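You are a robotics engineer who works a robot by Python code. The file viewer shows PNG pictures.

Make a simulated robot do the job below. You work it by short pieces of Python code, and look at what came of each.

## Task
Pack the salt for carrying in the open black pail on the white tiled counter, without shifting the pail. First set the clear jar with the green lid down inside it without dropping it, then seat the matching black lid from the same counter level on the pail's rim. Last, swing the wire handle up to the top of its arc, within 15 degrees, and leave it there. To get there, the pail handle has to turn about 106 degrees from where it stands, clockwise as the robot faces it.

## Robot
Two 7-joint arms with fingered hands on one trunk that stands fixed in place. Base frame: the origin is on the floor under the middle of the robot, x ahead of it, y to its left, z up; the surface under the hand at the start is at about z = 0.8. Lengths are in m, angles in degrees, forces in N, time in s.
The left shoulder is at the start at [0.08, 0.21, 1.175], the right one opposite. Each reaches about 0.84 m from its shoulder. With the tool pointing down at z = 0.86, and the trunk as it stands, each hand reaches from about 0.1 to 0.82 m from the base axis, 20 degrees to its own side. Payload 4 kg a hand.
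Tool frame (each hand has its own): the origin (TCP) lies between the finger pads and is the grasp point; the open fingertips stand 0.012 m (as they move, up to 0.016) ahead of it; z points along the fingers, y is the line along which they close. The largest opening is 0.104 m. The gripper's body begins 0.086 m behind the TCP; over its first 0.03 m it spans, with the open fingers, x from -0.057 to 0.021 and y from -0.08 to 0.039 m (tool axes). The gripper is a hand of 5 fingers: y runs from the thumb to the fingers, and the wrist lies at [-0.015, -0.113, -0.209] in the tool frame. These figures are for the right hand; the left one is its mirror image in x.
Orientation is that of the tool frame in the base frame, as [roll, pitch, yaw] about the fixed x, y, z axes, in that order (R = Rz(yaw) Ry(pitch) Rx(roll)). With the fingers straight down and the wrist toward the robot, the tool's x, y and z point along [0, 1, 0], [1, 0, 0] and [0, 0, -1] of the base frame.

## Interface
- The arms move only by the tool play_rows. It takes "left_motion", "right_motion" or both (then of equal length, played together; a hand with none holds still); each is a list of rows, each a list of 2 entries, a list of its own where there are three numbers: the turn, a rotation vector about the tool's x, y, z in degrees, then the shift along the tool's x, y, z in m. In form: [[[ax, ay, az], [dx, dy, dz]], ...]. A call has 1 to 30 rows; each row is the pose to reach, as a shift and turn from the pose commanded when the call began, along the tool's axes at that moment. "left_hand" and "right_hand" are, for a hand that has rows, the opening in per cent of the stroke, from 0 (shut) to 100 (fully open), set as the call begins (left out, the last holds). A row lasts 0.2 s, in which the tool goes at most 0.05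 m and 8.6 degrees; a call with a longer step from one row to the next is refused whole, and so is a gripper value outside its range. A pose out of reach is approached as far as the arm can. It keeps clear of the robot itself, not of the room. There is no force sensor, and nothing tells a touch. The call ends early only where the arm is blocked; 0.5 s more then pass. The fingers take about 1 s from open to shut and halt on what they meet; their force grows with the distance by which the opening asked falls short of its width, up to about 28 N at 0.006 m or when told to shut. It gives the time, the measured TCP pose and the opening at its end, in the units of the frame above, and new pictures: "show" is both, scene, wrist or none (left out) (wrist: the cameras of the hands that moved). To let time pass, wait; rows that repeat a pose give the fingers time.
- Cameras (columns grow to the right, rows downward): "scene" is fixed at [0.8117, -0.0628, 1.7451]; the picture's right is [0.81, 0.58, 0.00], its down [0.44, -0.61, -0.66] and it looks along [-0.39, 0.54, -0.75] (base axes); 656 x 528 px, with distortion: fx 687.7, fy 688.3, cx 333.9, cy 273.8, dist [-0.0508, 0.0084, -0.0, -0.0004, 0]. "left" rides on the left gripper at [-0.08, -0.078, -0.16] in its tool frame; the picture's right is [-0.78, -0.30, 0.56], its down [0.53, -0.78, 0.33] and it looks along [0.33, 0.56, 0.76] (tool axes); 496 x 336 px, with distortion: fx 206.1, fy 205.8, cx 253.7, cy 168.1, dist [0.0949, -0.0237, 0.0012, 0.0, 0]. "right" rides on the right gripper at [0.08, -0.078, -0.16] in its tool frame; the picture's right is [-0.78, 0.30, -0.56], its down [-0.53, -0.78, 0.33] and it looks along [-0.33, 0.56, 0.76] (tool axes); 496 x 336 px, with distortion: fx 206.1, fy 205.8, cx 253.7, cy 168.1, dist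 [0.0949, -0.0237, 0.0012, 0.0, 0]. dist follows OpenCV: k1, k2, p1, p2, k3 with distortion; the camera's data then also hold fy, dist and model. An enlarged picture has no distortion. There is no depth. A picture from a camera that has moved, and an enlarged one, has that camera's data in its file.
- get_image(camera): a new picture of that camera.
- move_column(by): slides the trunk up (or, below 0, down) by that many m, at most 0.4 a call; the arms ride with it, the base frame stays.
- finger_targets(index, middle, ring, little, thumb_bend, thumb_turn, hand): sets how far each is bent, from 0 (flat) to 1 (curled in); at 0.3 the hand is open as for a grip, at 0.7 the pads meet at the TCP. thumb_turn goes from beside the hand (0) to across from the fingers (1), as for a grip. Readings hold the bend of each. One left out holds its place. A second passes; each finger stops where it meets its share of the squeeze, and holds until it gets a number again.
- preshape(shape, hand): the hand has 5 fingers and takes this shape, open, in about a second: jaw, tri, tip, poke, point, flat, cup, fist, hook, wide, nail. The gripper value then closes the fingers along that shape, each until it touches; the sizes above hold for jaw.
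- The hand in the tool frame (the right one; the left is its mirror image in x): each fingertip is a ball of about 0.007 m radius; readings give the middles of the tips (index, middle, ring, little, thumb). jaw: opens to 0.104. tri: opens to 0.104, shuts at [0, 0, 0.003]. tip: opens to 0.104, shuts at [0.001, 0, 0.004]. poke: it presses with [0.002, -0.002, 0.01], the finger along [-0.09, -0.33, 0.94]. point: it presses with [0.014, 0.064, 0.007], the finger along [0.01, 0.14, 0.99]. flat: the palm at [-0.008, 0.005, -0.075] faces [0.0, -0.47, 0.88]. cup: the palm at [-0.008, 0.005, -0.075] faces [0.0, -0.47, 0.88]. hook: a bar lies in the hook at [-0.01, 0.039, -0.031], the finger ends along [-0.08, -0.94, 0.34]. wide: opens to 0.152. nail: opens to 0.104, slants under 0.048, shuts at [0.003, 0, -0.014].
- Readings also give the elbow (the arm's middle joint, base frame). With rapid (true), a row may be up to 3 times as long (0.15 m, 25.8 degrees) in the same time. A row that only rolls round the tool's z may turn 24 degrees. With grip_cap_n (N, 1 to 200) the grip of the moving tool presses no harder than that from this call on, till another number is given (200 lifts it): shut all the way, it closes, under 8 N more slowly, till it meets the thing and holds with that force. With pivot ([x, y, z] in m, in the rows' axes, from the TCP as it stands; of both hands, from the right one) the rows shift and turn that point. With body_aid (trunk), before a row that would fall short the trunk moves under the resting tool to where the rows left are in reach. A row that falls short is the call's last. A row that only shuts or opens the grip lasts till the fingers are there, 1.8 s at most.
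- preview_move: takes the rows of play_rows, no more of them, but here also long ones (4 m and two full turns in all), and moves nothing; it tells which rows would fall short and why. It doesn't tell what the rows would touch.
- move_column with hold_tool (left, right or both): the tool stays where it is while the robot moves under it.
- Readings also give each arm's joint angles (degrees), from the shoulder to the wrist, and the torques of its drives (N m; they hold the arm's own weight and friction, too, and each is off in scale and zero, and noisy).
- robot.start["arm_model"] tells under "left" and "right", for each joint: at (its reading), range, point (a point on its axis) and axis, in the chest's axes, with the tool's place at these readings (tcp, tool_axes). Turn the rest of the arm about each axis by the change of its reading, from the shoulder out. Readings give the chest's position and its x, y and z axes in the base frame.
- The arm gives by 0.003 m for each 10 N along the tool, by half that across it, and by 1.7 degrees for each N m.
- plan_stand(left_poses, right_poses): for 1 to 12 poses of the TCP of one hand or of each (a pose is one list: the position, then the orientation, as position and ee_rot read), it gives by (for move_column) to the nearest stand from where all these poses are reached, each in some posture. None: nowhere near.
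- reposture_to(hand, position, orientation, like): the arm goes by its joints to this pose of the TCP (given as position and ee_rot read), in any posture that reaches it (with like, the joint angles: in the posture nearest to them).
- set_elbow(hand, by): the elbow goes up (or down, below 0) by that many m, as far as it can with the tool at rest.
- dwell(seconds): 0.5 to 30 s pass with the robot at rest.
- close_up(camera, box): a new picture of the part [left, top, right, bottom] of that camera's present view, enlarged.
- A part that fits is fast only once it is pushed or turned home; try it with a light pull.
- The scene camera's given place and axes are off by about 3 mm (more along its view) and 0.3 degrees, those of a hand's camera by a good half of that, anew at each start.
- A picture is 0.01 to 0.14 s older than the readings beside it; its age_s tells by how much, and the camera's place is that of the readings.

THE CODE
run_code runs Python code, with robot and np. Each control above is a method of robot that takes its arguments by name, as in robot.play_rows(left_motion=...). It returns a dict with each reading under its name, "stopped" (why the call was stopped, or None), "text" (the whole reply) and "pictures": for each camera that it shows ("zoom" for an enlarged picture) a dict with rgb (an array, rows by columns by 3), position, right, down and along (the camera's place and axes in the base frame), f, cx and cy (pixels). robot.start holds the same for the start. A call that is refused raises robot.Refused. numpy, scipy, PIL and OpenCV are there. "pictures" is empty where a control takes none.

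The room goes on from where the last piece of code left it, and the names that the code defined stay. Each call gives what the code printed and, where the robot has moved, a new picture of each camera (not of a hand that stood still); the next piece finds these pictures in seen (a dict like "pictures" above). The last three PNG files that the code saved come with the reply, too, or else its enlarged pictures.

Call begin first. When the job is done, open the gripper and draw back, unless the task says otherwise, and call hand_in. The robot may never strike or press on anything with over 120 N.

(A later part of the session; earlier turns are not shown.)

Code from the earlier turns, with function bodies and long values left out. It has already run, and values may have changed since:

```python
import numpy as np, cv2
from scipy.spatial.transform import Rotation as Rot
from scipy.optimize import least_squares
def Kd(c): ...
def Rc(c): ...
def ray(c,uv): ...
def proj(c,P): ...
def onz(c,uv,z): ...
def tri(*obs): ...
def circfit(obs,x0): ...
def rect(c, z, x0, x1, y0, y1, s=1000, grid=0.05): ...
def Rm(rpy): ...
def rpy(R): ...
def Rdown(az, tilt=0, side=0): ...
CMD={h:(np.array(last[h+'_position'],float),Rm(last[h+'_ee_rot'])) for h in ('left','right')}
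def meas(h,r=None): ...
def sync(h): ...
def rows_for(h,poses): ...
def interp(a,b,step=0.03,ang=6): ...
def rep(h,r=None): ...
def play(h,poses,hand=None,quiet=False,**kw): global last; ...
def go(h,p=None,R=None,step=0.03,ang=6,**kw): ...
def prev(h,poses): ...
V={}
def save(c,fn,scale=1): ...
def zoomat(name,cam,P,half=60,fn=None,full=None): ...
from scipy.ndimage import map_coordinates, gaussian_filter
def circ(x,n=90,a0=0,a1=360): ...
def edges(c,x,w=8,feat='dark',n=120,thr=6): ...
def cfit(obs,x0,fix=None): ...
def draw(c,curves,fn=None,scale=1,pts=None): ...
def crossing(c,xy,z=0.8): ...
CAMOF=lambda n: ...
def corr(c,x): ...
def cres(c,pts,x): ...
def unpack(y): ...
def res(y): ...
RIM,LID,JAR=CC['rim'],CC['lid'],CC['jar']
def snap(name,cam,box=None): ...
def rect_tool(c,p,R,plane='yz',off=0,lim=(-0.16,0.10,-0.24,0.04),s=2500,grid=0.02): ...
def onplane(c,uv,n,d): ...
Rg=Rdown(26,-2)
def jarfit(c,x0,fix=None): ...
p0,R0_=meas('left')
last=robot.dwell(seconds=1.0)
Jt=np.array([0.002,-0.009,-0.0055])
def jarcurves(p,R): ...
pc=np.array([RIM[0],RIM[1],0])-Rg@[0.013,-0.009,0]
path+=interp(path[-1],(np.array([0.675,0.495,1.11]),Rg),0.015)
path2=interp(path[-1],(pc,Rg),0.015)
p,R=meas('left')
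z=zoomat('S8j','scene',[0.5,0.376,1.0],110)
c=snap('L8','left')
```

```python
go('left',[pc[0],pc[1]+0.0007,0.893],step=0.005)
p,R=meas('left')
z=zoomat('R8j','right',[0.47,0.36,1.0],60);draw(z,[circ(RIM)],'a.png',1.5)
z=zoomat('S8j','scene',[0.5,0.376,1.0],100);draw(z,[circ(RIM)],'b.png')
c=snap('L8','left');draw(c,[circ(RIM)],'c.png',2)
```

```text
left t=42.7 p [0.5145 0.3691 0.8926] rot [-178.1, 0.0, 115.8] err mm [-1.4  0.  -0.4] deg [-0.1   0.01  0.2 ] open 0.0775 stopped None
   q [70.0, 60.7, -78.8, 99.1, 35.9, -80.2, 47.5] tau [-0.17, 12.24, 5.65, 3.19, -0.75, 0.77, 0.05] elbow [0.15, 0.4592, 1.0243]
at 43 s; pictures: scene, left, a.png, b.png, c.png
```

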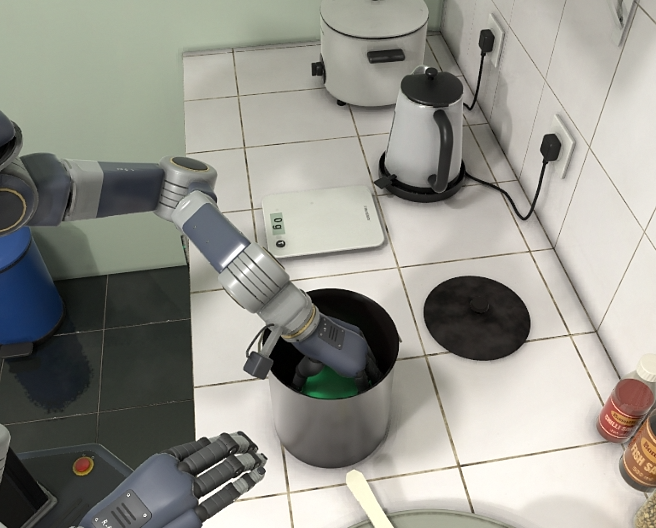

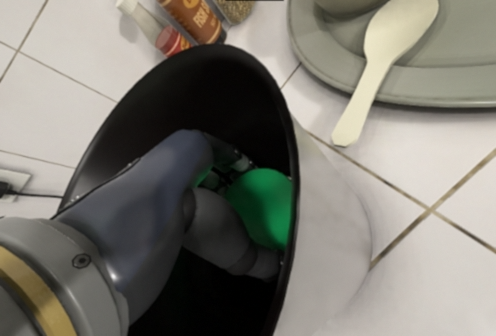

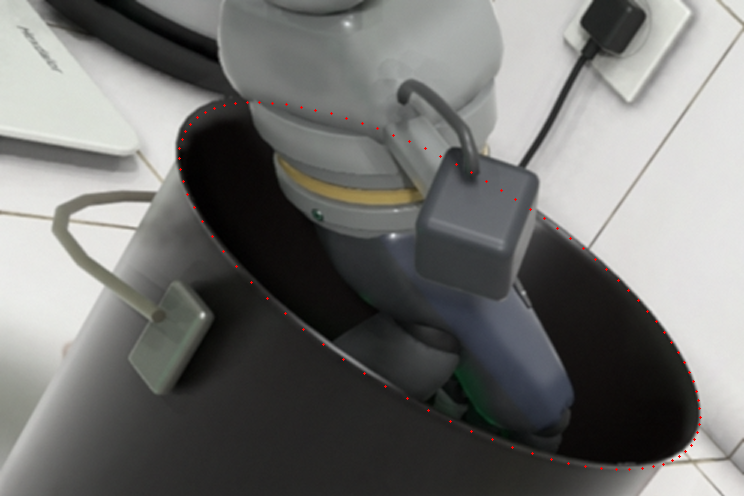

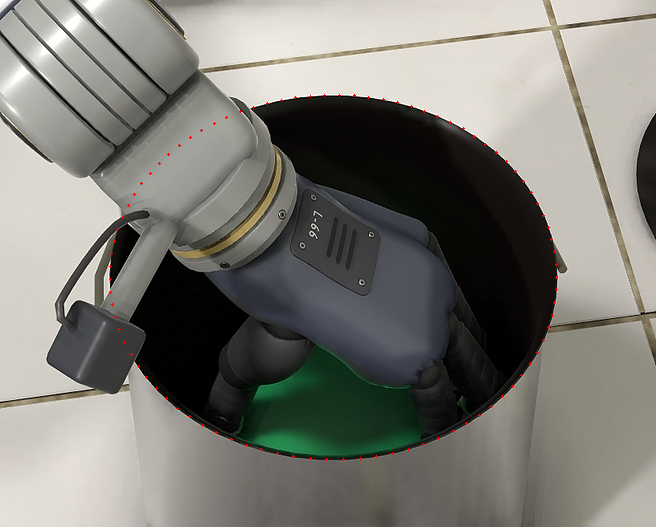

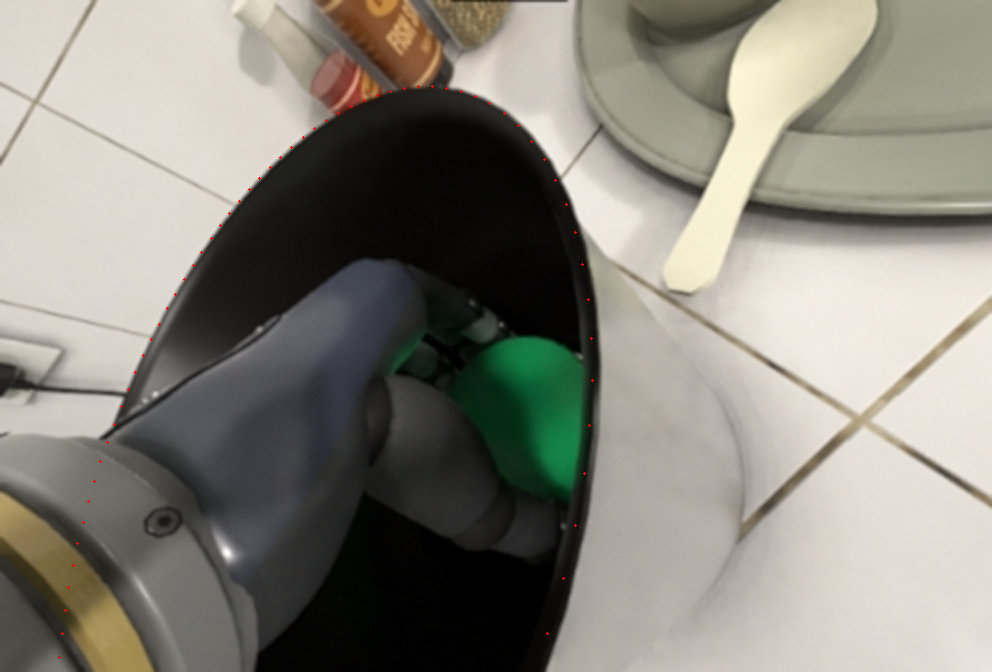

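```python
def greenstat():
    c=snap('_g','left',[215,160,305,221]);im=c['rgb'].astype(float);m=(im[...,1]-0.5*(im[...,0]+im[...,2]))>25
    col=m[:,200:330];top=np.mean([np.argmax(col[:,i]) for i in range(col.shape[1])]);return top
for zt in (0.890,0.888,0.886,0.8845,0.883,0.8815,0.880):
    go('left',[pc[0]+0.0007,pc[1]+0.0003,zt],step=0.002,quiet=True)
    last=robot.dwell(seconds=0.5)
    p,R=meas('left');t=last['left_joint torques']
    print(zt,p,last['left_ee_rot'],t,last['left_fingertips'][1],last['left_fingertips'][4],'%.1f'%greenstat())
    if t[1]<10.3 or t[5]<0.35: break
c=snap('L8','left');draw(c,[circ(RIM)],'c.png',2)
z=zoomat('S8j','scene',[0.5,0.376,1.0],100);draw(z,[circ(RIM)],'b.png')
```

```text
0.89 [0.5171 0.3686 0.8915] [-178.1, 0.0, 115.8] [-0.06, 12.45, 5.92, 3.42, -0.72, 0.78, 0.07] [0.01, 0.0378, 0.0052] [-0.0093, -0.0548, 0.0012] 49.4
0.888 [0.5165 0.367  0.8874] [-178.1, 0.0, 115.8] [-0.34, 12.34, 5.81, 3.49, -0.72, 0.79, 0.1] [0.01, 0.0378, 0.0052] [-0.0093, -0.0548, 0.0012] 49.3
0.886 [0.5154 0.3683 0.8869] [-178.1, 0.0, 115.8] [-0.19, 12.32, 5.68, 3.41, -0.73, 0.78, 0.07] [0.01, 0.0378, 0.0052] [-0.0093, -0.0548, 0.0012] 49.9
0.8845 [0.5163 0.3689 0.8845] [-178.1, 0.0, 115.8] [-0.32, 11.87, 5.62, 3.43, -0.66, 0.71, 0.07] [0.01, 0.0378, 0.0052] [-0.0093, -0.0548, 0.0012] 49.4
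0.883 [0.5164 0.3686 0.8841] [-178.0, 0.0, 115.9] [-0.51, 11.87, 5.2, 3.08, -0.56, 0.69, 0.09] [0.01, 0.0378, 0.0052] [-0.0093, -0.0548, 0.0012] 49.4
0.8815 [0.5164 0.3693 0.8831] [-178.2, 0.0, 115.9] [-0.36, 10.85, 4.25, 2.58, -0.42, 0.52, 0.03] [0.01, 0.0378, 0.0052] [-0.0093, -0.0548, 0.0012] 48.9
0.88 [0.5164 0.3693 0.8827] [-178.4, 0.0, 116.0] [-0.53, 10.38, 3.75, 2.17, -0.31, 0.37, 0.01] [0.01, 0.0378, 0.0052] [-0.0093, -0.0548, 0.0012] 48.4
at 50 s; pictures: scene, left, c.png, b.png
```

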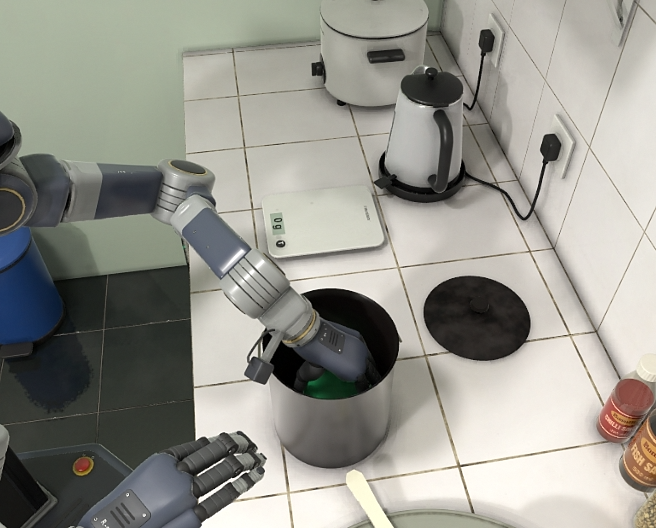

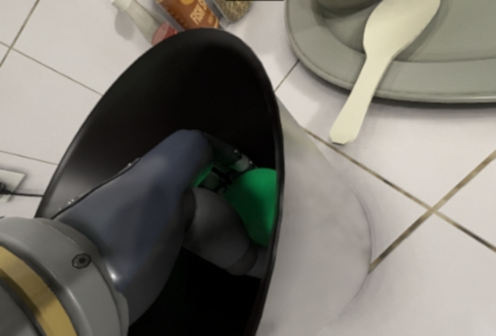

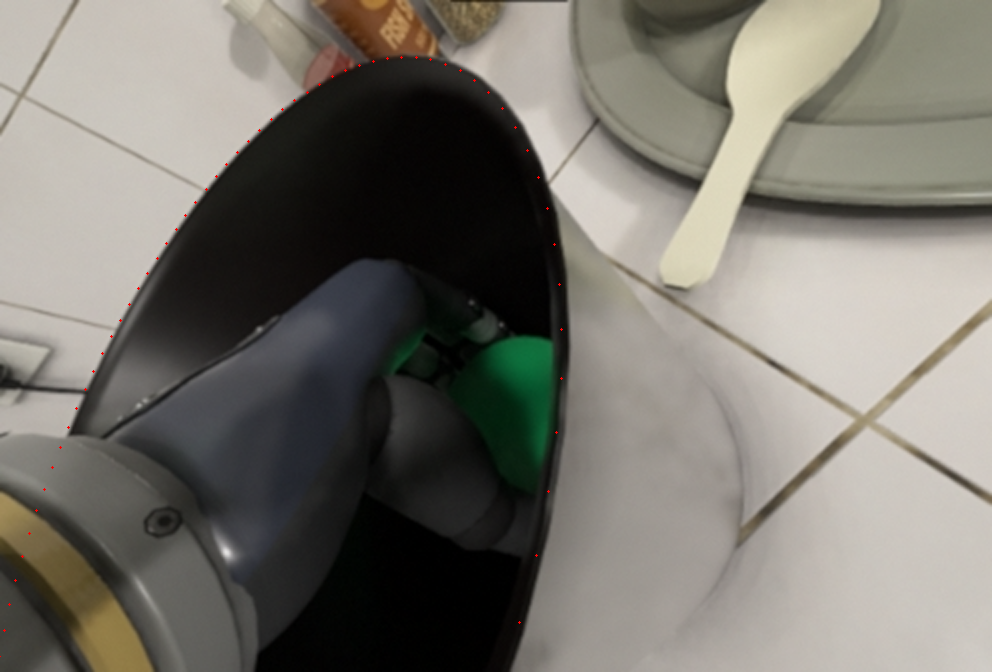

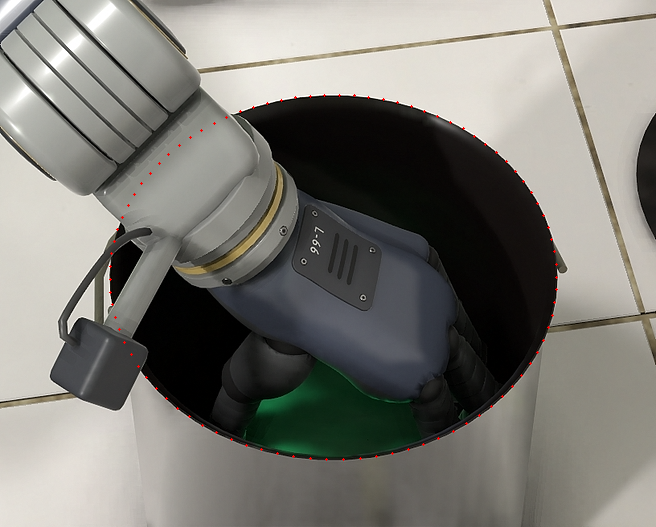

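```python
go('left',[pc[0]+0.0007,pc[1]+0.0003,0.882],step=0.002,quiet=True)
last=robot.finger_targets(index=0.395,middle=0.40,ring=0.44,little=0.42,thumb_bend=0.26,hand='left')
print(last['left_fingertips'],last['left_bend'],last['left_opening']);rep('left')
c=snap('L8','left');draw(c,[circ(RIM)],'c.png',2)
z=snap('_g','left',[190,130,310,290]);save((255*(z['rgb']/255.)**0.5).astype(np.uint8),'a.png')
z=zoomat('S8j','scene',[0.5,0.376,1.0],100);draw(z,[circ(RIM)],'b.png')
```

```text
[[-0.0061, 0.0569, 0.0027], [0.0105, 0.0461, 0.0041], [0.0275, 0.0411, -0.0005], [0.0431, 0.0459, -0.0144], [0.0014, -0.0633, -0.0003]] [0.31, 0.4, 0.44, 0.42, 0.33, 0.98] 0.1054
left t=51.8 p [0.517 0.368 0.881] rot [-178.0, 0.0, 115.9] err mm [ 0.4 -0.7 -1. ] deg [0.  0.  0.1] open 0.1054 stopped None
   q [70.0, 59.4, -79.6, 98.1, 34.6, -78.9, 47.3] tau [-0.23, 11.53, 4.85, 3.11, -0.54, 0.54, 0.05] elbow [0.1503, 0.4577, 1.02]
at 52 s; pictures: scene, left, c.png, a.png, b.png
```

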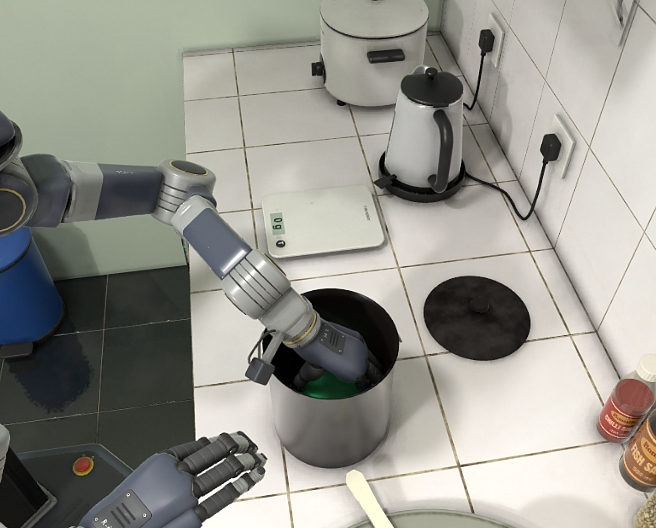

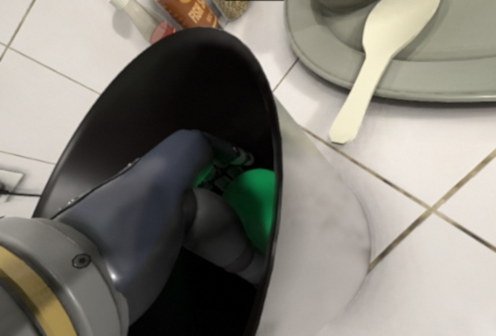

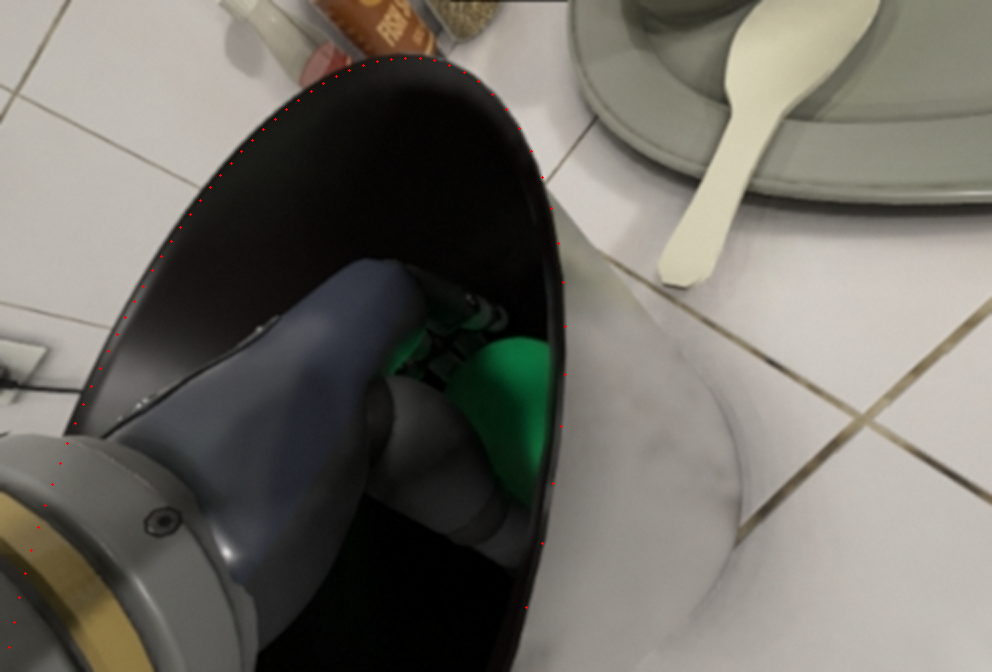

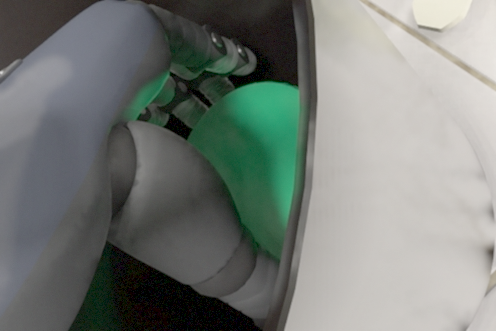

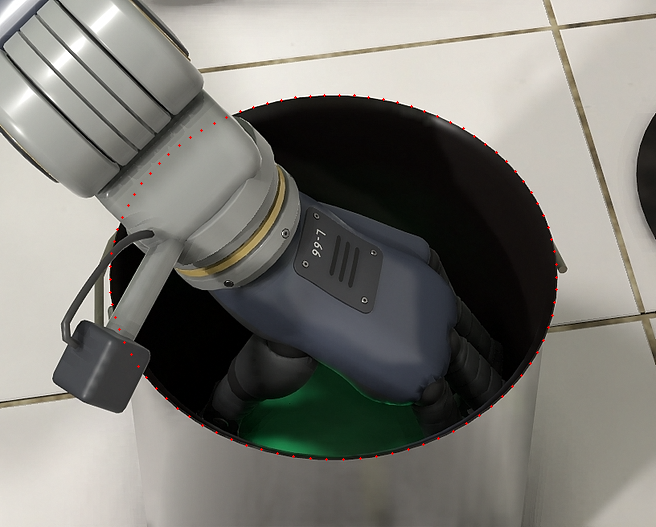

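```python
last=robot.dwell(seconds=0.8);print(last['left_fingertips'],last['left_bend'])
go('left',[pc[0],pc[1],0.91],step=0.004)
print(last['left_fingertips'],last['left_bend'])
go('left',[pc[0]-0.003,pc[1]-0.001,1.06],step=0.01)
c=snap('L9','left');draw(c,[circ(RIM)],'c.png',2)
z=zoomat('S9','scene',[0.5,0.376,0.98],100);draw(z,[circ(RIM)],'b.png')
```

```text
[[-0.0064, 0.0521, 0.004], [0.0105, 0.0461, 0.0041], [0.0267, 0.0427, 0.0002], [0.0431, 0.0459, -0.0144], [0.0007, -0.0616, -0.0005]] [0.35, 0.4, 0.44, 0.42, 0.36, 0.98]
left t=55.1 p [0.5166 0.368  0.9106] rot [-178.0, 0.0, 115.9] err mm [ 0.7 -0.4  0.6] deg [0.  0.  0.1] open 0.0952 stopped None
   q [69.2, 62.7, -76.9, 99.6, 38.0, -82.3, 47.5] tau [-0.5, 12.22, 5.31, 2.38, -0.45, 0.67, -0.02] elbow [0.155, 0.4663, 1.0334]
[[-0.0056, 0.0473, 0.0038], [0.0105, 0.0461, 0.0041], [0.0267, 0.0427, 0.0002], [0.0431, 0.0459, -0.0144], [0.0007, -0.0616, -0.0005]] [0.39, 0.4, 0.44, 0.42, 0.36, 0.98]
left t=58.7 p [0.5113 0.3674 1.0582] rot [-178.0, -0.1, 115.9] err mm [-1.6  0.  -1.8] deg [-0.   0.1  0.1] open 0.0952 stopped None
   q [63.3, 81.7, -59.9, 97.8, 55.7, -98.5, 46.6] tau [-0.42, 13.2, 5.1, 0.37, -0.49, 0.57, 0.04] elbow [0.1979, 0.482, 1.1194]
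at 59 s; pictures: scene, left, c.png, b.png
```

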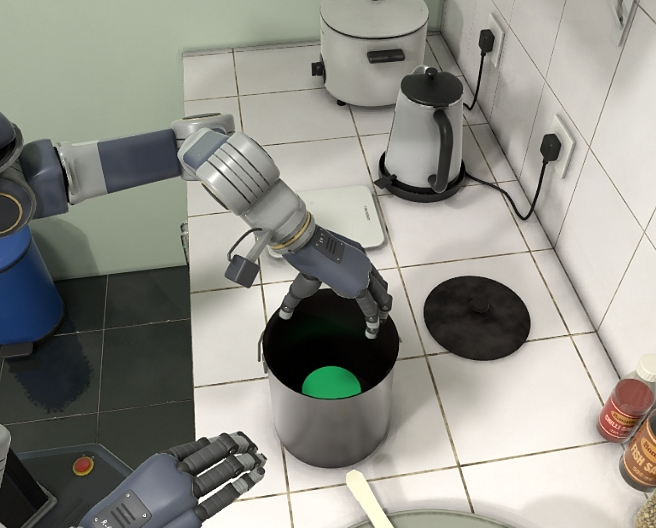

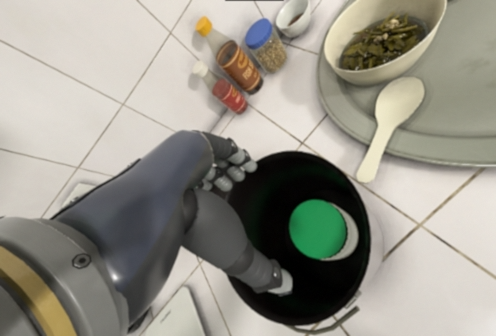

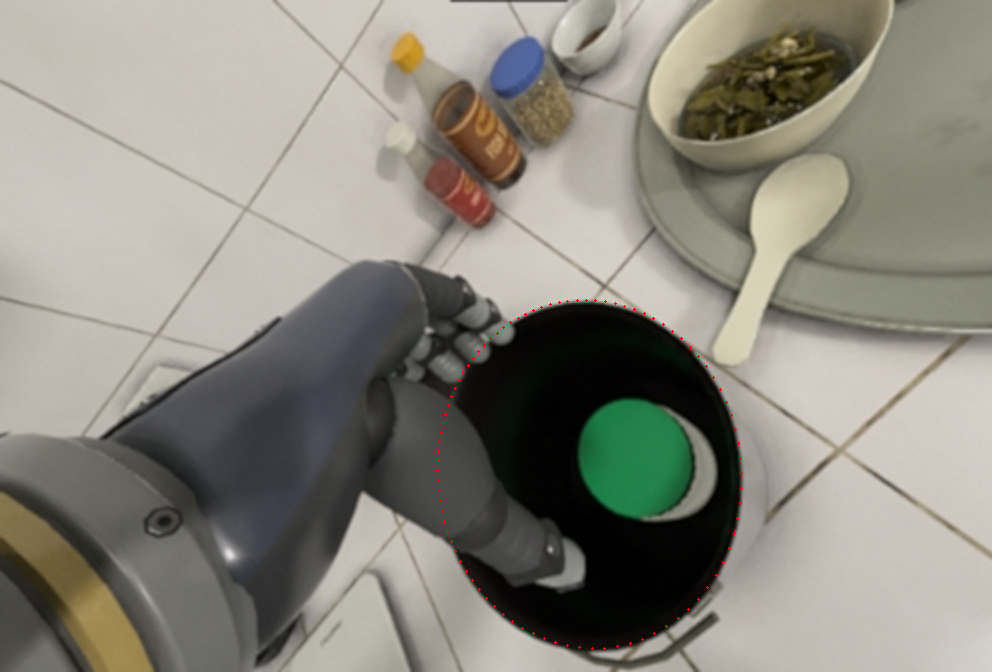

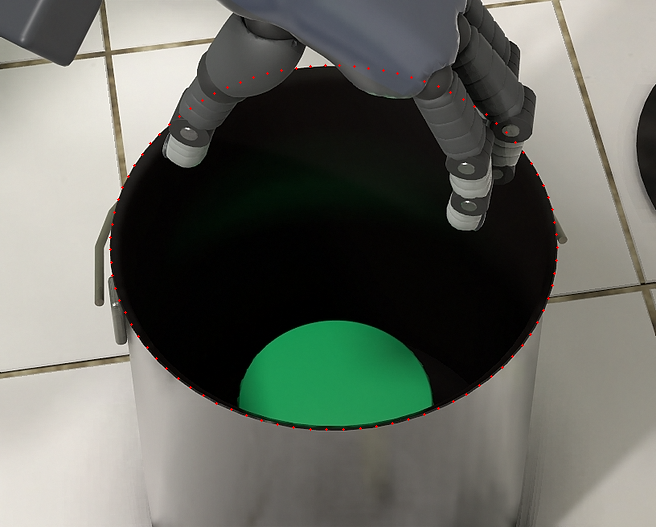

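```python
def gam(c,g=0.5):
    d=dict(c);d['rgb']=(255*(c['rgb']/255.)**g).astype(np.uint8);return d
last=robot.preshape(shape='jaw',hand='left')
go('left',[0.47,0.56,1.08],Rdown(40))
tg=([0.46,0.68,0.90],Rdown(42,42))
path=interp(CMD['left'],([0.45,0.66,1.02],Rdown(42,25)));path+=interp(path[-1],tg,0.02)
r=prev('left',path)
if 'every row' in r['text']:
    play('left',path)
    c=snap('L10','left')
    z=zoomat('L10l','left',[LID[0],LID[1],0.82],80,None,c);draw(gam(z),[circ(LID)],'a.png',2)
    z=zoomat('L10k','left',[LID[0],LID[1],0.83],40,None,c);draw(gam(z),[],'b.png',2)
    z=zoomat('S10k','scene',[LID[0],LID[1],0.82],55);draw(gam(z),[circ(LID)],'c.png',1)
```

```text
left t=61.5 p [0.4693 0.5595 1.0806] rot [-179.9, 0.1, 129.7] err mm [-0.7 -0.5  0.6] deg [ 0.1 -0.1  0.3] open 0.0963 stopped None
   q [78.6, 82.0, -54.5, 82.6, 54.1, -92.1, 29.9] tau [0.31, 14.28, 4.54, 1.47, -0.46, 0.78, 0.07] elbow [0.1185, 0.5046, 1.1222]
every row is in reach
left fingertips at the last pose, as now bent (base frame): [[0.498, 0.706, 0.936], [0.487, 0.72, 0.936], [0.474, 0.73, 0.939], [0.453, 0.732, 0.952], [0.428, 0.652, 0.859]]
left t=64.6 p [0.4593 0.6814 0.8992] rot [137.9, 0.1, 131.8] err mm [-0.7  1.4 -0.8] deg [-0.1  -0.21  0.08] open 0.096 stopped None
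   q [99.4, 36.4, -64.6, 80.1, 13.6, -18.1, 19.3] tau [-0.56, 10.71, 3.8, 6.13, -0.05, 1.17, 0.1] elbow [0.0351, 0.3767, 0.9298]
at 66 s; pictures: scene, left, a.png, b.png, c.png
```

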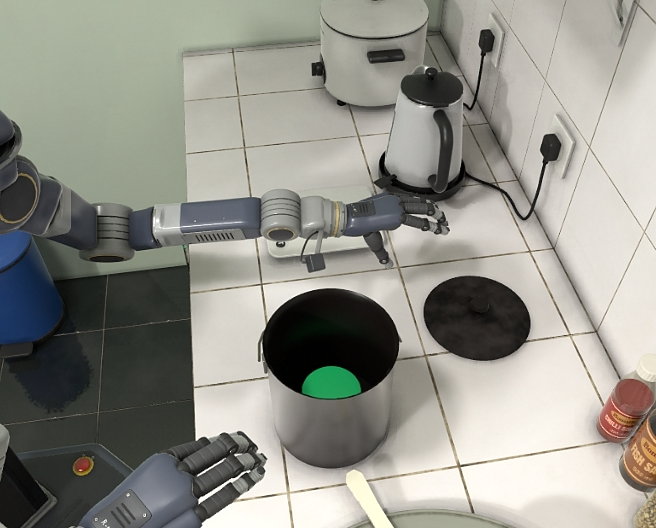

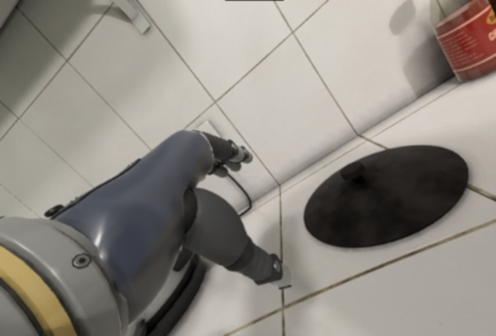

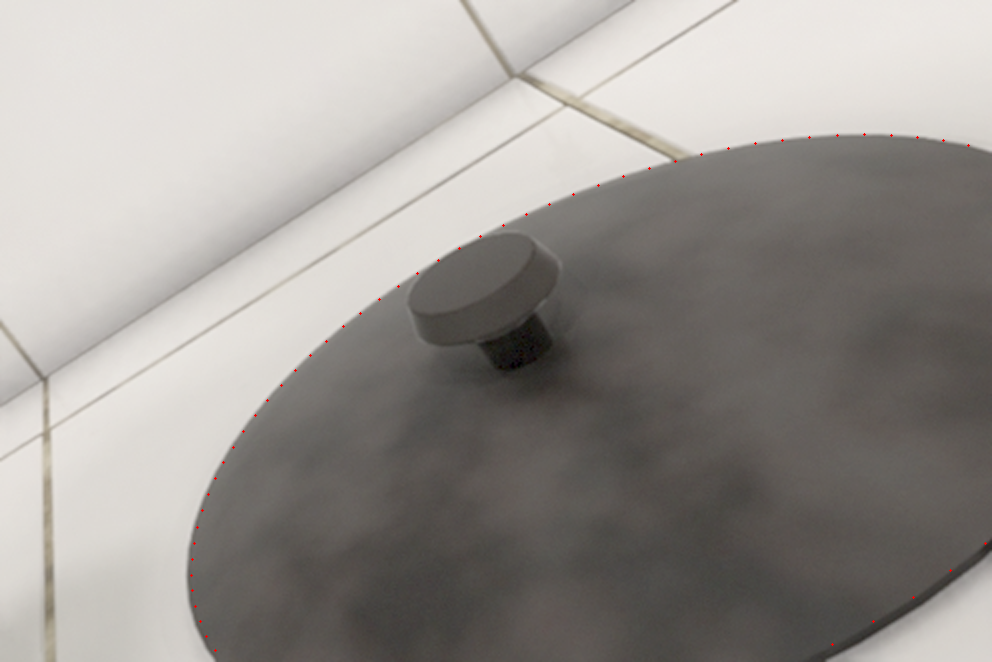

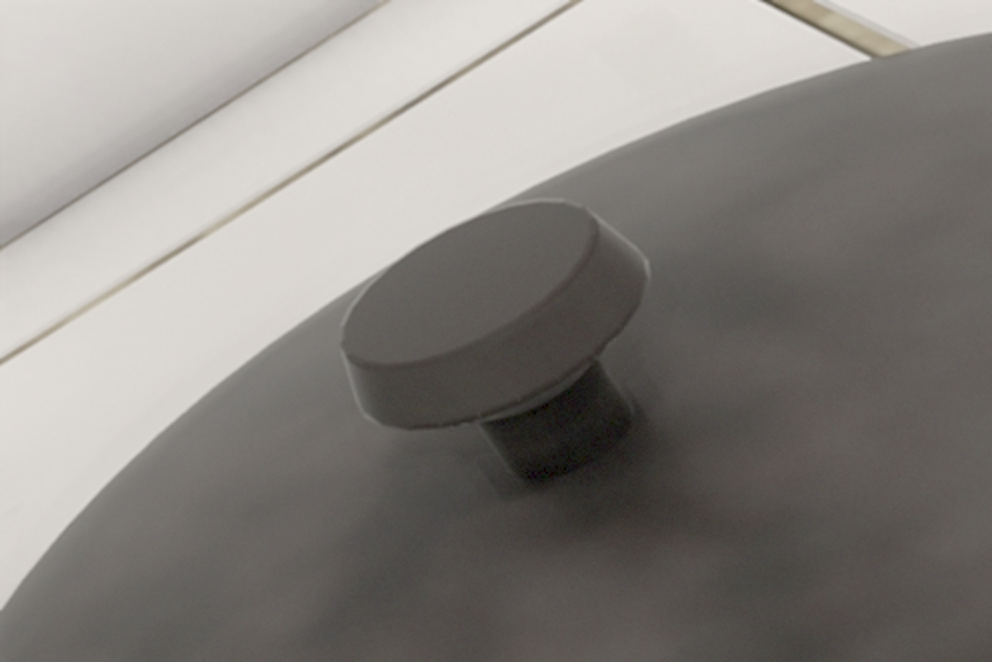

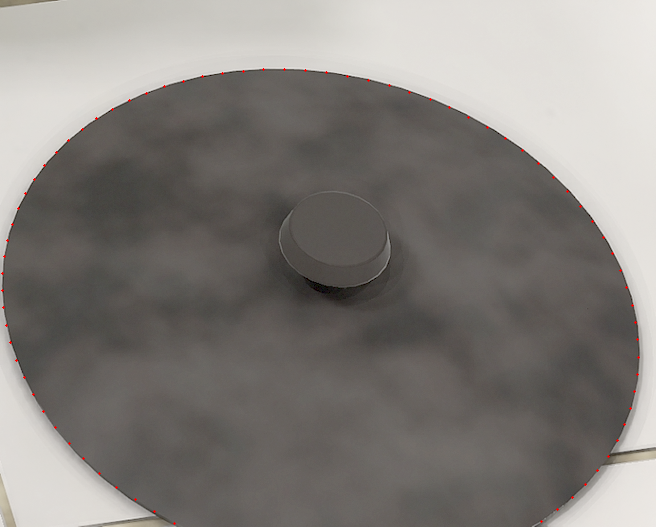

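```python
k=V['L10k'];s_=V['S10k']
top=[(k,np.array([(342,343),(372,366),(470,342),(560,285),(600,226),(550,199),(470,219),(385,273)])/2.),(s_,np.array([(291,222),(330,191),(386,235),(345,266),(305,252),(372,207)],float))]
KT,e=cfit(top,[0.594,0.684,0.84,0.013]);print('knob top',KT,e)
bot=[(k,np.array([(362,410),(400,429),(480,419),(560,384),(625,325),(650,270)])/2.),(s_,np.array([(279,238),(292,268),(340,288),(378,276),(390,248)],float))]
KB,e=cfit(bot,[0.594,0.684,0.833,0.015]);print('knob low',KB,e)
st=cfit([(k,np.array([(515,473),(545,480),(590,465),(625,435),(634,412)])/2.)],[KT[0],KT[1],0.82,0.007],fix=[0,1]);print('stem foot',st)
# handle
H1=[(V['L1pc'],np.array([(950,200),(905,340),(845,432),(778,492),(700,537),(610,565),(520,573),(430,565),(365,543),(310,505),(275,455),(261,400)])/2.),
    (V['L3c'],np.array([(895,238),(870,300),(866,360),(885,410),(920,462),(985,520)])/2.),
    (V['R1pc'],np.array([(157,146),(130,117),(117,92),(119,72),(133,58),(153,52)],float)),
    (V['L2pc'],np.array([(372,135),(372,178),(358,210),(336,238),(305,255),(270,263),(240,260),(213,250),(194,233)],float))]
P1=tri((V['L1pc'],(475,100)),(V['R1pc'],(157,146)),(V['S0pc'],(157,240)),(V['L2pc'],(372,135)));print('near pivot',P1)
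P2=tri((V['L3c'],(447.5,119)),(V['S0pc'],(497,195)));print('far pivot',P2)
```

```text
knob top [0.5942 0.6845 0.8373 0.0138] 0.19060207672679266
knob low [0.5943 0.6847 0.8301 0.016 ] 0.11421386124789257
stem foot (array([0.5942, 0.6845, 0.8154, 0.0068]), np.float64(0.1635473318075007))
near pivot (array([0.4327, 0.3077, 0.9769]), [0.0005966656657773509, 0.0018712605746755066, 0.0008772054383636617, 0.0014753854743302663])
far pivot (array([0.5708, 0.4453, 0.9749]), [0.00040323169983628727, 0.00040323169983628277])
at 66 s; pictures: none, as the robot has not moved
```

```python
Rl=Rdown(43,0)
go('left',[0.48,0.66,0.97],Rdown(43,30),step=0.02)
go('left',[0.56,0.655,0.97],Rl,step=0.02)
last=robot.preshape(shape='tri',hand='left')
last=robot.move_column(by=-0.07,hold_tool='left');print(last['text'])
sync('right')
go('left',[0.575,0.668,0.93],Rl,hand=33)
last=robot.dwell(seconds=1);print(last['left_fingertips'],last['left_bend'],last['left_opening'])
prev('left',[([0.595,0.683,0.90],Rl),([0.595,0.683,0.83],Rl)])
```

```text
left t=69.1 p [0.4804 0.6595 0.9683] rot [149.9, -0.1, 132.7] err mm [ 0.4 -0.5 -1.7] deg [-0.1  -0.06  0.31] open 0.096 stopped None
   q [91.3, 51.1, -61.0, 87.0, 20.9, -47.1, 25.9] tau [0.15, 12.44, 4.18, 4.12, -0.35, 1.25, -0.02] elbow [0.0587, 0.4373, 0.9794]
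left t=70.7 p [0.5604 0.6559 0.9699] rot [-179.7, -0.1, 133.1] err mm [ 0.4  0.9 -0.1] deg [ 0.3  0.1 -0.1] open 0.096 stopped None
   q [63.0, 77.2, -55.6, 45.4, 44.8, -68.4, 18.0] tau [0.4, 17.65, 3.64, 3.71, -0.19, 0.85, 0.08] elbow [0.1996, 0.4757, 1.0989]
clock: 73.5
left_position: [0.5601, 0.6562, 0.9702]
left_ee_rot: [-180.0, 0.1, 133.1]
left_opening: 0.0965
left_shape: tri
left_bend: [0.31, 0.3, 0.95, 0.96, 0.34, 0.97]
left_fingertips: [[-0.0079, 0.0574, 0.0035], [0.0094, 0.0591, 0.0043], [0.0255, -0.0078, -0.055], [0.0362, -0.0094, -0.0621], [-0.0002, -0.0592, 0.0019]]
left_joint angles: [61.9, 85.2, -53.4, 43.4, 47.9, -74.7, 16.7]
left_joint torques: [-0.38, 17.89, 3.05, 3.15, -0.24, 0.89, 0.06]
left_elbow: [0.2038, 0.4794, 1.0672]
right_position: [0.5489, 0.0979, 1.0313]
right_ee_rot: [145.1, 0.1, 170.0]
right_opening: 0.1035
right_shape: jaw
right_bend: [0.3, 0.3, 0.3, 0.3, 0.3, 0.97]
right_fingertips: [[0.0063, 0.058, 0.0029], [-0.0111, 0.0587, 0.004], [-0.028, 0.059, 0.0002], [-0.0425, 0.0575, -0.0184], [-0.0002, -0.0598, 0.0018]]
right_joint angles: [-38.1, 67.8, 47.1, 73.9, 25.6, -104.2, -62.8]
right_joint torques: [-0.95, 12.12, -1.49, 3.41, 0.82, 0.75, -0.06]
right_elbow: [0.2855, -0.0317, 0.9775]
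trunk travel left (down, up): [-0.48, 0.36]
chest position: [0.0038, 0.0023, 1.1048]
chest axes: [[1.0, 0.0, -0.003], [0.0, 1.0, -0.0021], [0.003, 0.0021, 1.0]]
left t=74.4 p [0.5735 0.6676 0.9283] rot [-179.9, 0.0, 133.1] err mm [-1.5 -0.4 -1.7] deg [ 0.1 -0.  -0.1] open 0.052 stopped None
   q [58.8, 82.9, -53.4, 36.1, 46.6, -68.3, 14.0] tau [-0.11, 18.7, 2.66, 3.62, -0.2, 0.9, 0.08] elbow [0.2191, 0.4721, 1.0591]
[[-0.0093, 0.0238, 0.0044], [0.0086, 0.0239, 0.0041], [0.0255, -0.0078, -0.055], [0.0362, -0.0094, -0.0621], [0.0001, -0.0258, 0.0033]] [0.57, 0.57, 0.95, 0.96, 0.56, 1.0] 0.0343
every row is in reach
left fingertips at the last pose, as now bent (base frame): [[0.618, 0.693, 0.825], [0.606, 0.706, 0.825], [0.572, 0.697, 0.884], [0.563, 0.703, 0.891], [0.575, 0.666, 0.826]]
at 75 s; pictures: scene, right, left
```

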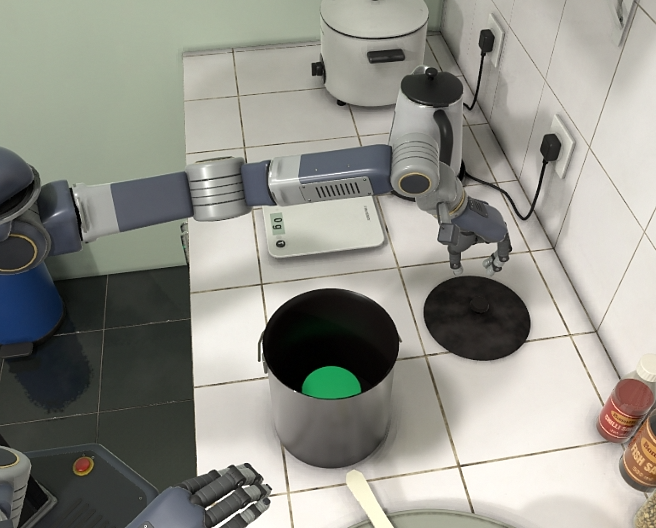

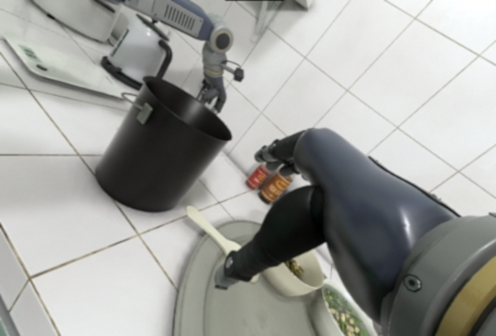

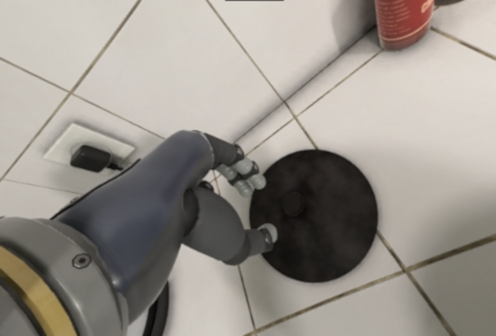

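```python
pk=np.array([0.5943,0.6846,0.833])
go('left',pk+[0,0,0.06],Rl,step=0.015,hand=50)
go('left',pk+[0,0,0.025],Rl,step=0.01)
last=robot.dwell(seconds=0.5);rep('left');print(last['left_fingertips'],last['left_opening'])
z=zoomat('L11k','left',KB[:3],50);draw(gam(z),[circ(KT),circ(KB)],'a.png',1.5)
z=zoomat('S11k','scene',KB[:3],55);draw(gam(z),[circ(KT),circ(KB)],'b.png',1)
```

```text
left t=76.6 p [0.5932 0.6852 0.8918] rot [-179.9, 0.0, 133.1] err mm [-1.1  0.6 -1.2] deg [ 0.1 -0.  -0.1] open 0.0499 stopped None
   q [52.6, 83.4, -52.1, 21.2, 47.1, -59.7, 8.3] tau [-0.66, 20.34, 1.43, 3.54, 0.01, 0.91, 0.02] elbow [0.2482, 0.4548, 1.0585]
left t=78.5 p [0.5928 0.685  0.8572] rot [-180.0, 0.0, 133.1] err mm [-1.5  0.4 -0.8] deg [ 0.   0.  -0.1] open 0.0502 stopped None
   q [52.3, 80.2, -52.1, 20.6, 46.0, -56.2, 8.4] tau [-0.4, 19.51, 1.43, 4.05, 0.01, 0.81, 0.03] elbow [0.2448, 0.4526, 1.045]
left t=79.0 p [0.5928 0.6851 0.8575] rot [-179.9, 0.0, 133.1] err mm [-1.5  0.5 -0.5] deg [ 0.1 -0.  -0.1] open 0.0502 stopped None
   q [52.3, 80.2, -52.0, 20.5, 46.0, -56.2, 8.3] tau [-0.18, 19.94, 1.59, 3.64, 0.07, 0.79, 0.0] elbow [0.2448, 0.4526, 1.045]
[[-0.0086, 0.0337, 0.0047], [0.0094, 0.033, 0.004], [0.0255, -0.0078, -0.055], [0.0362, -0.0094, -0.0621], [0.0003, -0.034, 0.0024]] 0.0502
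at 79 s; pictures: scene, left, a.png, b.png
```

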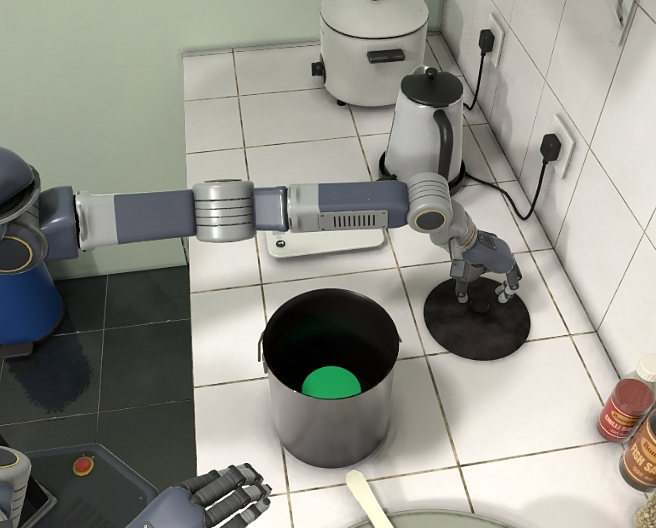

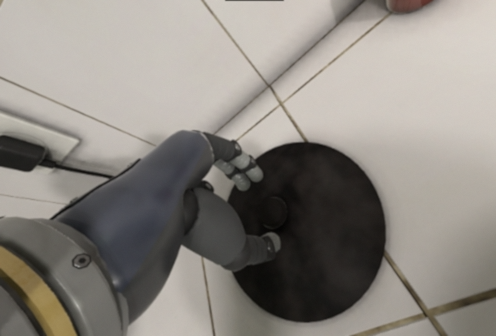

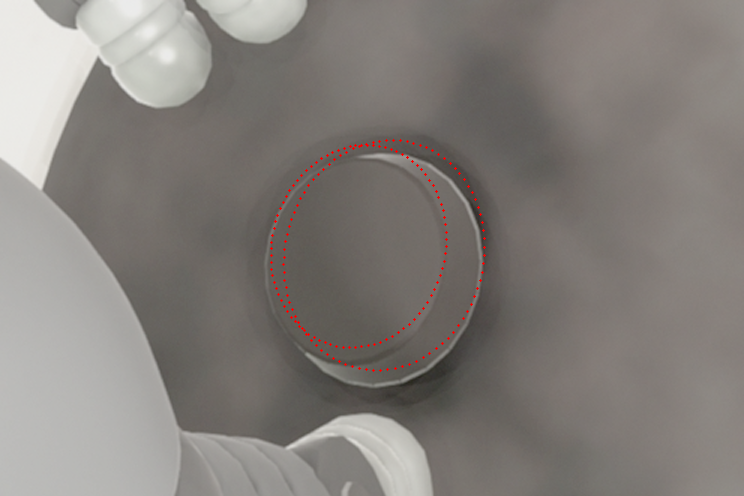

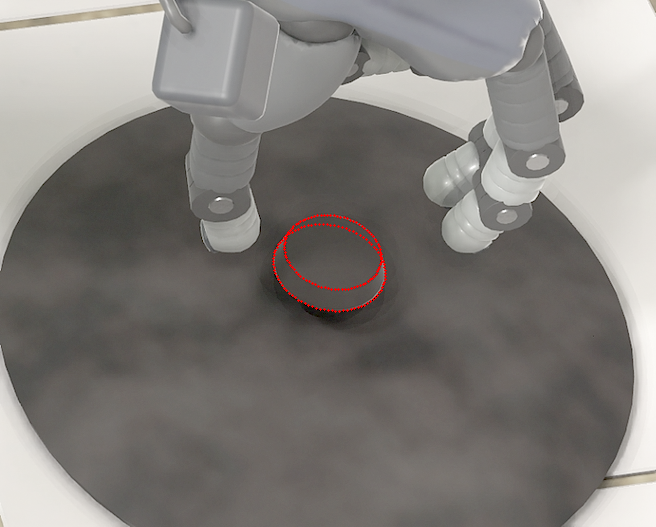

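```python
pk2=np.array([0.5943,0.6846,0.8325])+Rl@[-0.0008,-0.001,0]
go('left',pk2,Rl,step=0.005)
z=zoomat('L11k','left',KB[:3],50);draw(gam(z),[circ(KT),circ(KB)],'c.png',1.5)
play('left',[CMD['left']]*6,hand=15,grip_cap_n=18)
last=robot.dwell(seconds=0.8);rep('left');print(last['left_fingertips'],last['left_opening'])
z=zoomat('L11k','left',KB[:3],50);draw(gam(z),[circ(KT),circ(KB)],'a.png',1.5)
z=zoomat('S11k','scene',KB[:3],60);draw(gam(z),[circ(KT),circ(LID)],'b.png',1)
```

```text
left t=80.6 p [0.5935 0.6835 0.8318] rot [-180.0, 0.0, 133.1] err mm [-0.6  0.2 -0.7] deg [ 0.   0.  -0.1] open 0.0502 stopped None
   q [51.7, 78.0, -51.8, 19.1, 45.4, -53.2, 7.9] tau [-0.47, 20.0, 1.69, 3.85, 0.09, 0.87, -0.01] elbow [0.2478, 0.4499, 1.0305]
left t=82.9 p [0.5939 0.6832 0.832 ] rot [-180.0, 0.1, 133.1] err mm [-0.2 -0.1 -0.5] deg [-0.  -0.1 -0.1] open 0.0197 stopped None
   q [51.7, 78.0, -51.7, 19.3, 45.4, -53.2, 7.9] tau [-0.01, 20.34, 1.74, 4.35, -0.01, 0.9, -0.03] elbow [0.2478, 0.4499, 1.0305]
left t=83.7 p [0.5937 0.6833 0.8315] rot [-179.9, 0.1, 133.1] err mm [-0.4 -0.  -1. ] deg [ 0.1 -0.1 -0.1] open 0.0188 stopped None
   q [51.7, 78.0, -51.7, 19.2, 45.4, -53.2, 7.9] tau [-0.09, 20.71, 1.29, 4.26, -0.07, 0.96, 0.06] elbow [0.2478, 0.4499, 1.0305]
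[[-0.0087, 0.0154, 0.0049], [0.0099, 0.0119, 0.0026], [0.0248, -0.0041, -0.0656], [0.0364, -0.0061, -0.0701], [0.0013, -0.0161, 0.0015]] 0.0188
at 84 s; pictures: scene, left, c.png, a.png, b.png
```

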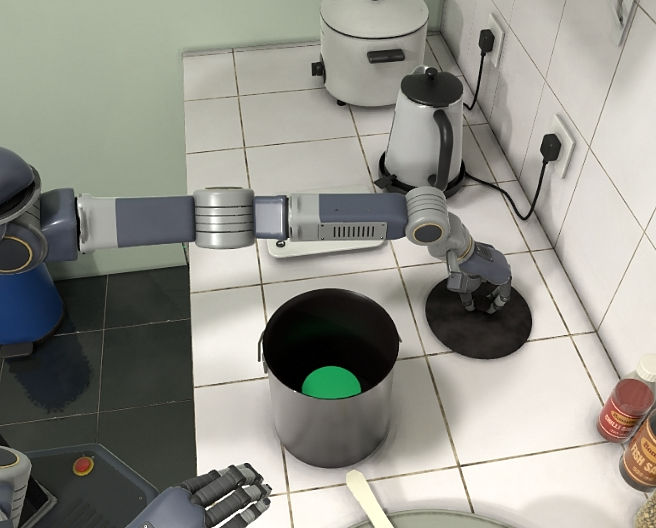

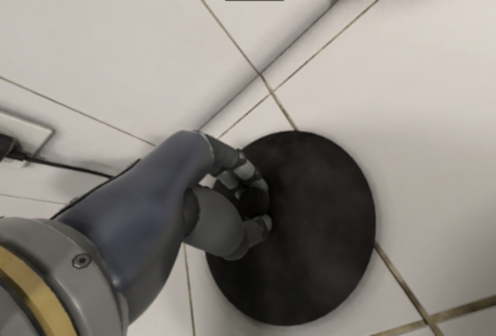

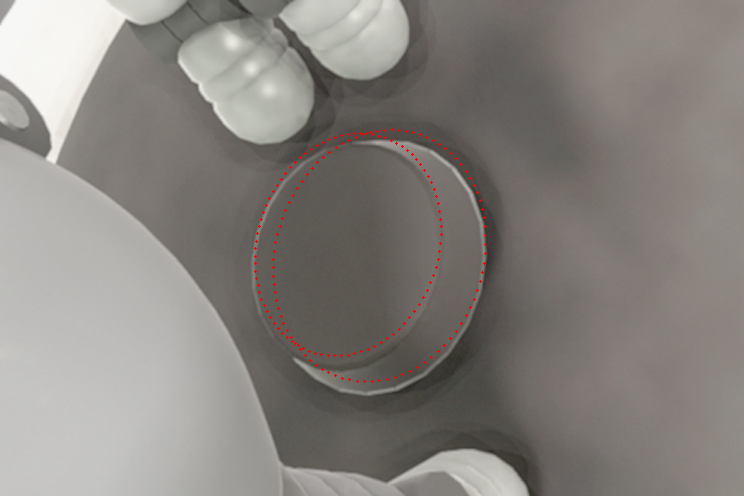

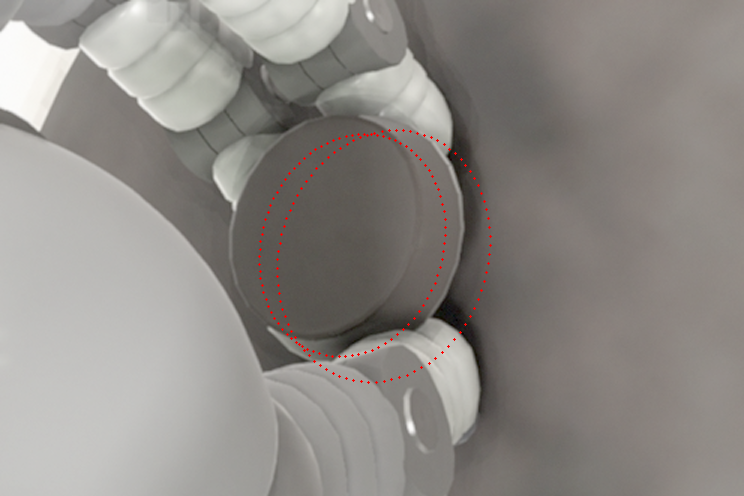

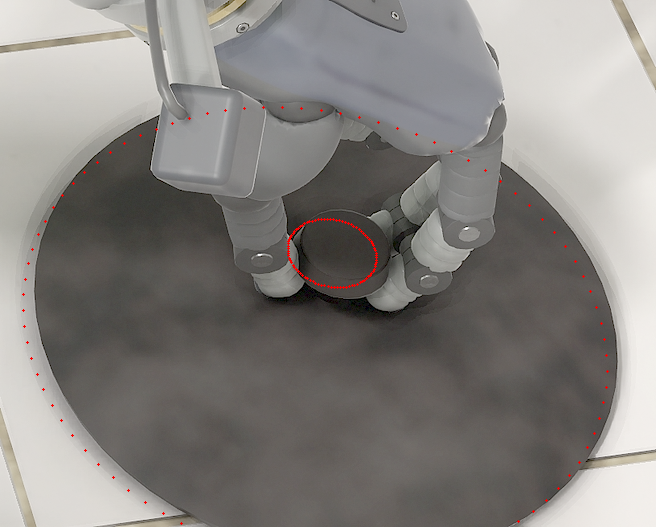

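```python
go('left',CMD['left'][0]+[-0.005,-0.005,0.05],step=0.007)
last=robot.dwell(seconds=0.8);rep('left');print(last['left_fingertips'],last['left_opening'])
def circ3(x,r,n=120):
    R=Rot.from_rotvec(np.radians([x[3],x[4],0])).as_matrix();t=np.linspace(0,2*np.pi,n,endpoint=False)
    return np.array(x[:3])+np.c_[r*np.cos(t),r*np.sin(t),0*t]@R.T
def edges3(c,x,r,w=8,n=160,thr=8,mask=None,lo=70,hi=110):
    g=gaussian_filter(c['rgb'].astype(float).mean(2),0.6)
    uv=proj(c,circ3(x,r,n));uo=proj(c,circ3(x,r*1.02,n));t=np.roll(uv,-1,0)-np.roll(uv,1,0)
    nn=np.c_[t[:,1],-t[:,0]];nn/=np.linalg.norm(nn,axis=1,keepdims=True);nn*=np.sign(((uo-uv)*nn).sum(1))[:,None]
    s=np.arange(-w-3,w+3.01,0.25);out=[]
    for p,q in zip(uv,nn):
        P=p+s[:,None]*q
        if P.min()<1 or P[:,0].max()>g.shape[1]-2 or P[:,1].max()>g.shape[0]-2: continue
        v=map_coordinates(g,[P[:,1],P[:,0]],order=3);d=np.gradient(v)*4;i=d[12:-12].argmax()+12
        if d[i]>thr and v[i-12]<lo and v[i+12]>hi and 12<i<len(s)-13: out.append(P[i])
    return np.array(out).reshape(-1,2)
def fit3(obs,x0,r,fix=()):
    x0=np.array(x0,float);free=[i for i in range(5) if i not in fix]
    def res(y):
        x=x0.copy();x[free]=y;nrm=Rot.from_rotvec(np.radians([x[3],x[4],0])).as_matrix()[:,2];out=[]
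        for c,pts in obs:
            v=ray(c,pts);Q=c['position']+v*(((x[:3]-c['position'])@nrm)/(v@nrm))[:,None];d=Q-x[:3];rr=np.linalg.norm(d,axis=1);u=d/rr[:,None]
            m=np.cross(v,np.cross(nrm,u));m/=np.linalg.norm(m,axis=1,keepdims=True)
            out+=list((rr-r)*np.abs((u*m).sum(1))*1000)
        return np.array(out)
    s=least_squares(res,x0[free],loss='cauchy',f_scale=0.4,x_scale=np.array([.001,.001,.001,.5,.5])[free]);x=x0.copy();x[free]=s.x
    return x,round(float(np.median(np.abs(s.fun))),3)
def lidfit(cams,x0,r=0.0928,ws=(25,12,5,3),fix=()):
    x=np.array(x0,float)
    for w in ws:
        obs=[(c,edges3(c,x,r,w)) for c in cams];obs=[o for o in obs if len(o[1])>5];x,e=fit3(obs,x,r,fix)
    return x,e,obs
p,R=meas('left')
zl=zoomat('L12','left',p+[0,0,-0.03],150);zs=zoomat('S12','scene',p+[0,0,-0.03],90)
x,e,obs=lidfit([zl,zs],[*(p+[0,0.002,-0.027]),0,0]);print(x,e,[len(o[1]) for o in obs]);print('tool',R.T@(x[:3]-p))
for o in obs: print(fit3([o],x,0.0928))
draw(gam(zl),[circ3(x,0.0928)],'a.png',1.5);draw(gam(zs),[circ3(x,0.0928)],'b.png',1)
```

```text
left t=86.3 p [0.5883 0.6778 0.8821] rot [-179.9, 0.0, 133.1] err mm [-0.8 -0.5 -0.4] deg [ 0.1 -0.  -0.1] open 0.0192 stopped None
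   q [55.0, 81.1, -54.2, 27.0, 46.9, -60.6, 11.3] tau [-0.46, 20.49, 2.34, 4.18, -0.12, 1.03, 0.08] elbow [0.234, 0.4622, 1.0439]
left t=87.1 p [0.5883 0.6778 0.8819] rot [-179.9, 0.0, 133.1] err mm [-0.8 -0.5 -0.6] deg [ 0.1 -0.  -0.1] open 0.0192 stopped None
   q [54.9, 81.1, -54.2, 27.0, 46.9, -60.6, 11.3] tau [-0.21, 20.52, 2.3, 4.22, -0.04, 1.0, 0.04] elbow [0.234, 0.4622, 1.0439]
[[-0.0084, 0.016, 0.0049], [0.0099, 0.0119, 0.0026], [0.0248, -0.0041, -0.0656], [0.0364, -0.0061, -0.0701], [0.0013, -0.0161, 0.0015]] 0.0192
[0.5907 0.6806 0.8564 1.5069 2.8222] 0.195 [99, 93]
tool [0.0004 0.0038 0.0255]
(array([0.5905, 0.6804, 0.8562, 1.5875, 2.6412]), 0.044)
(array([0.5908, 0.6814, 0.8563, 2.0766, 2.5948]), 0.09)
at 87 s; pictures: scene, left, a.png, b.png
```

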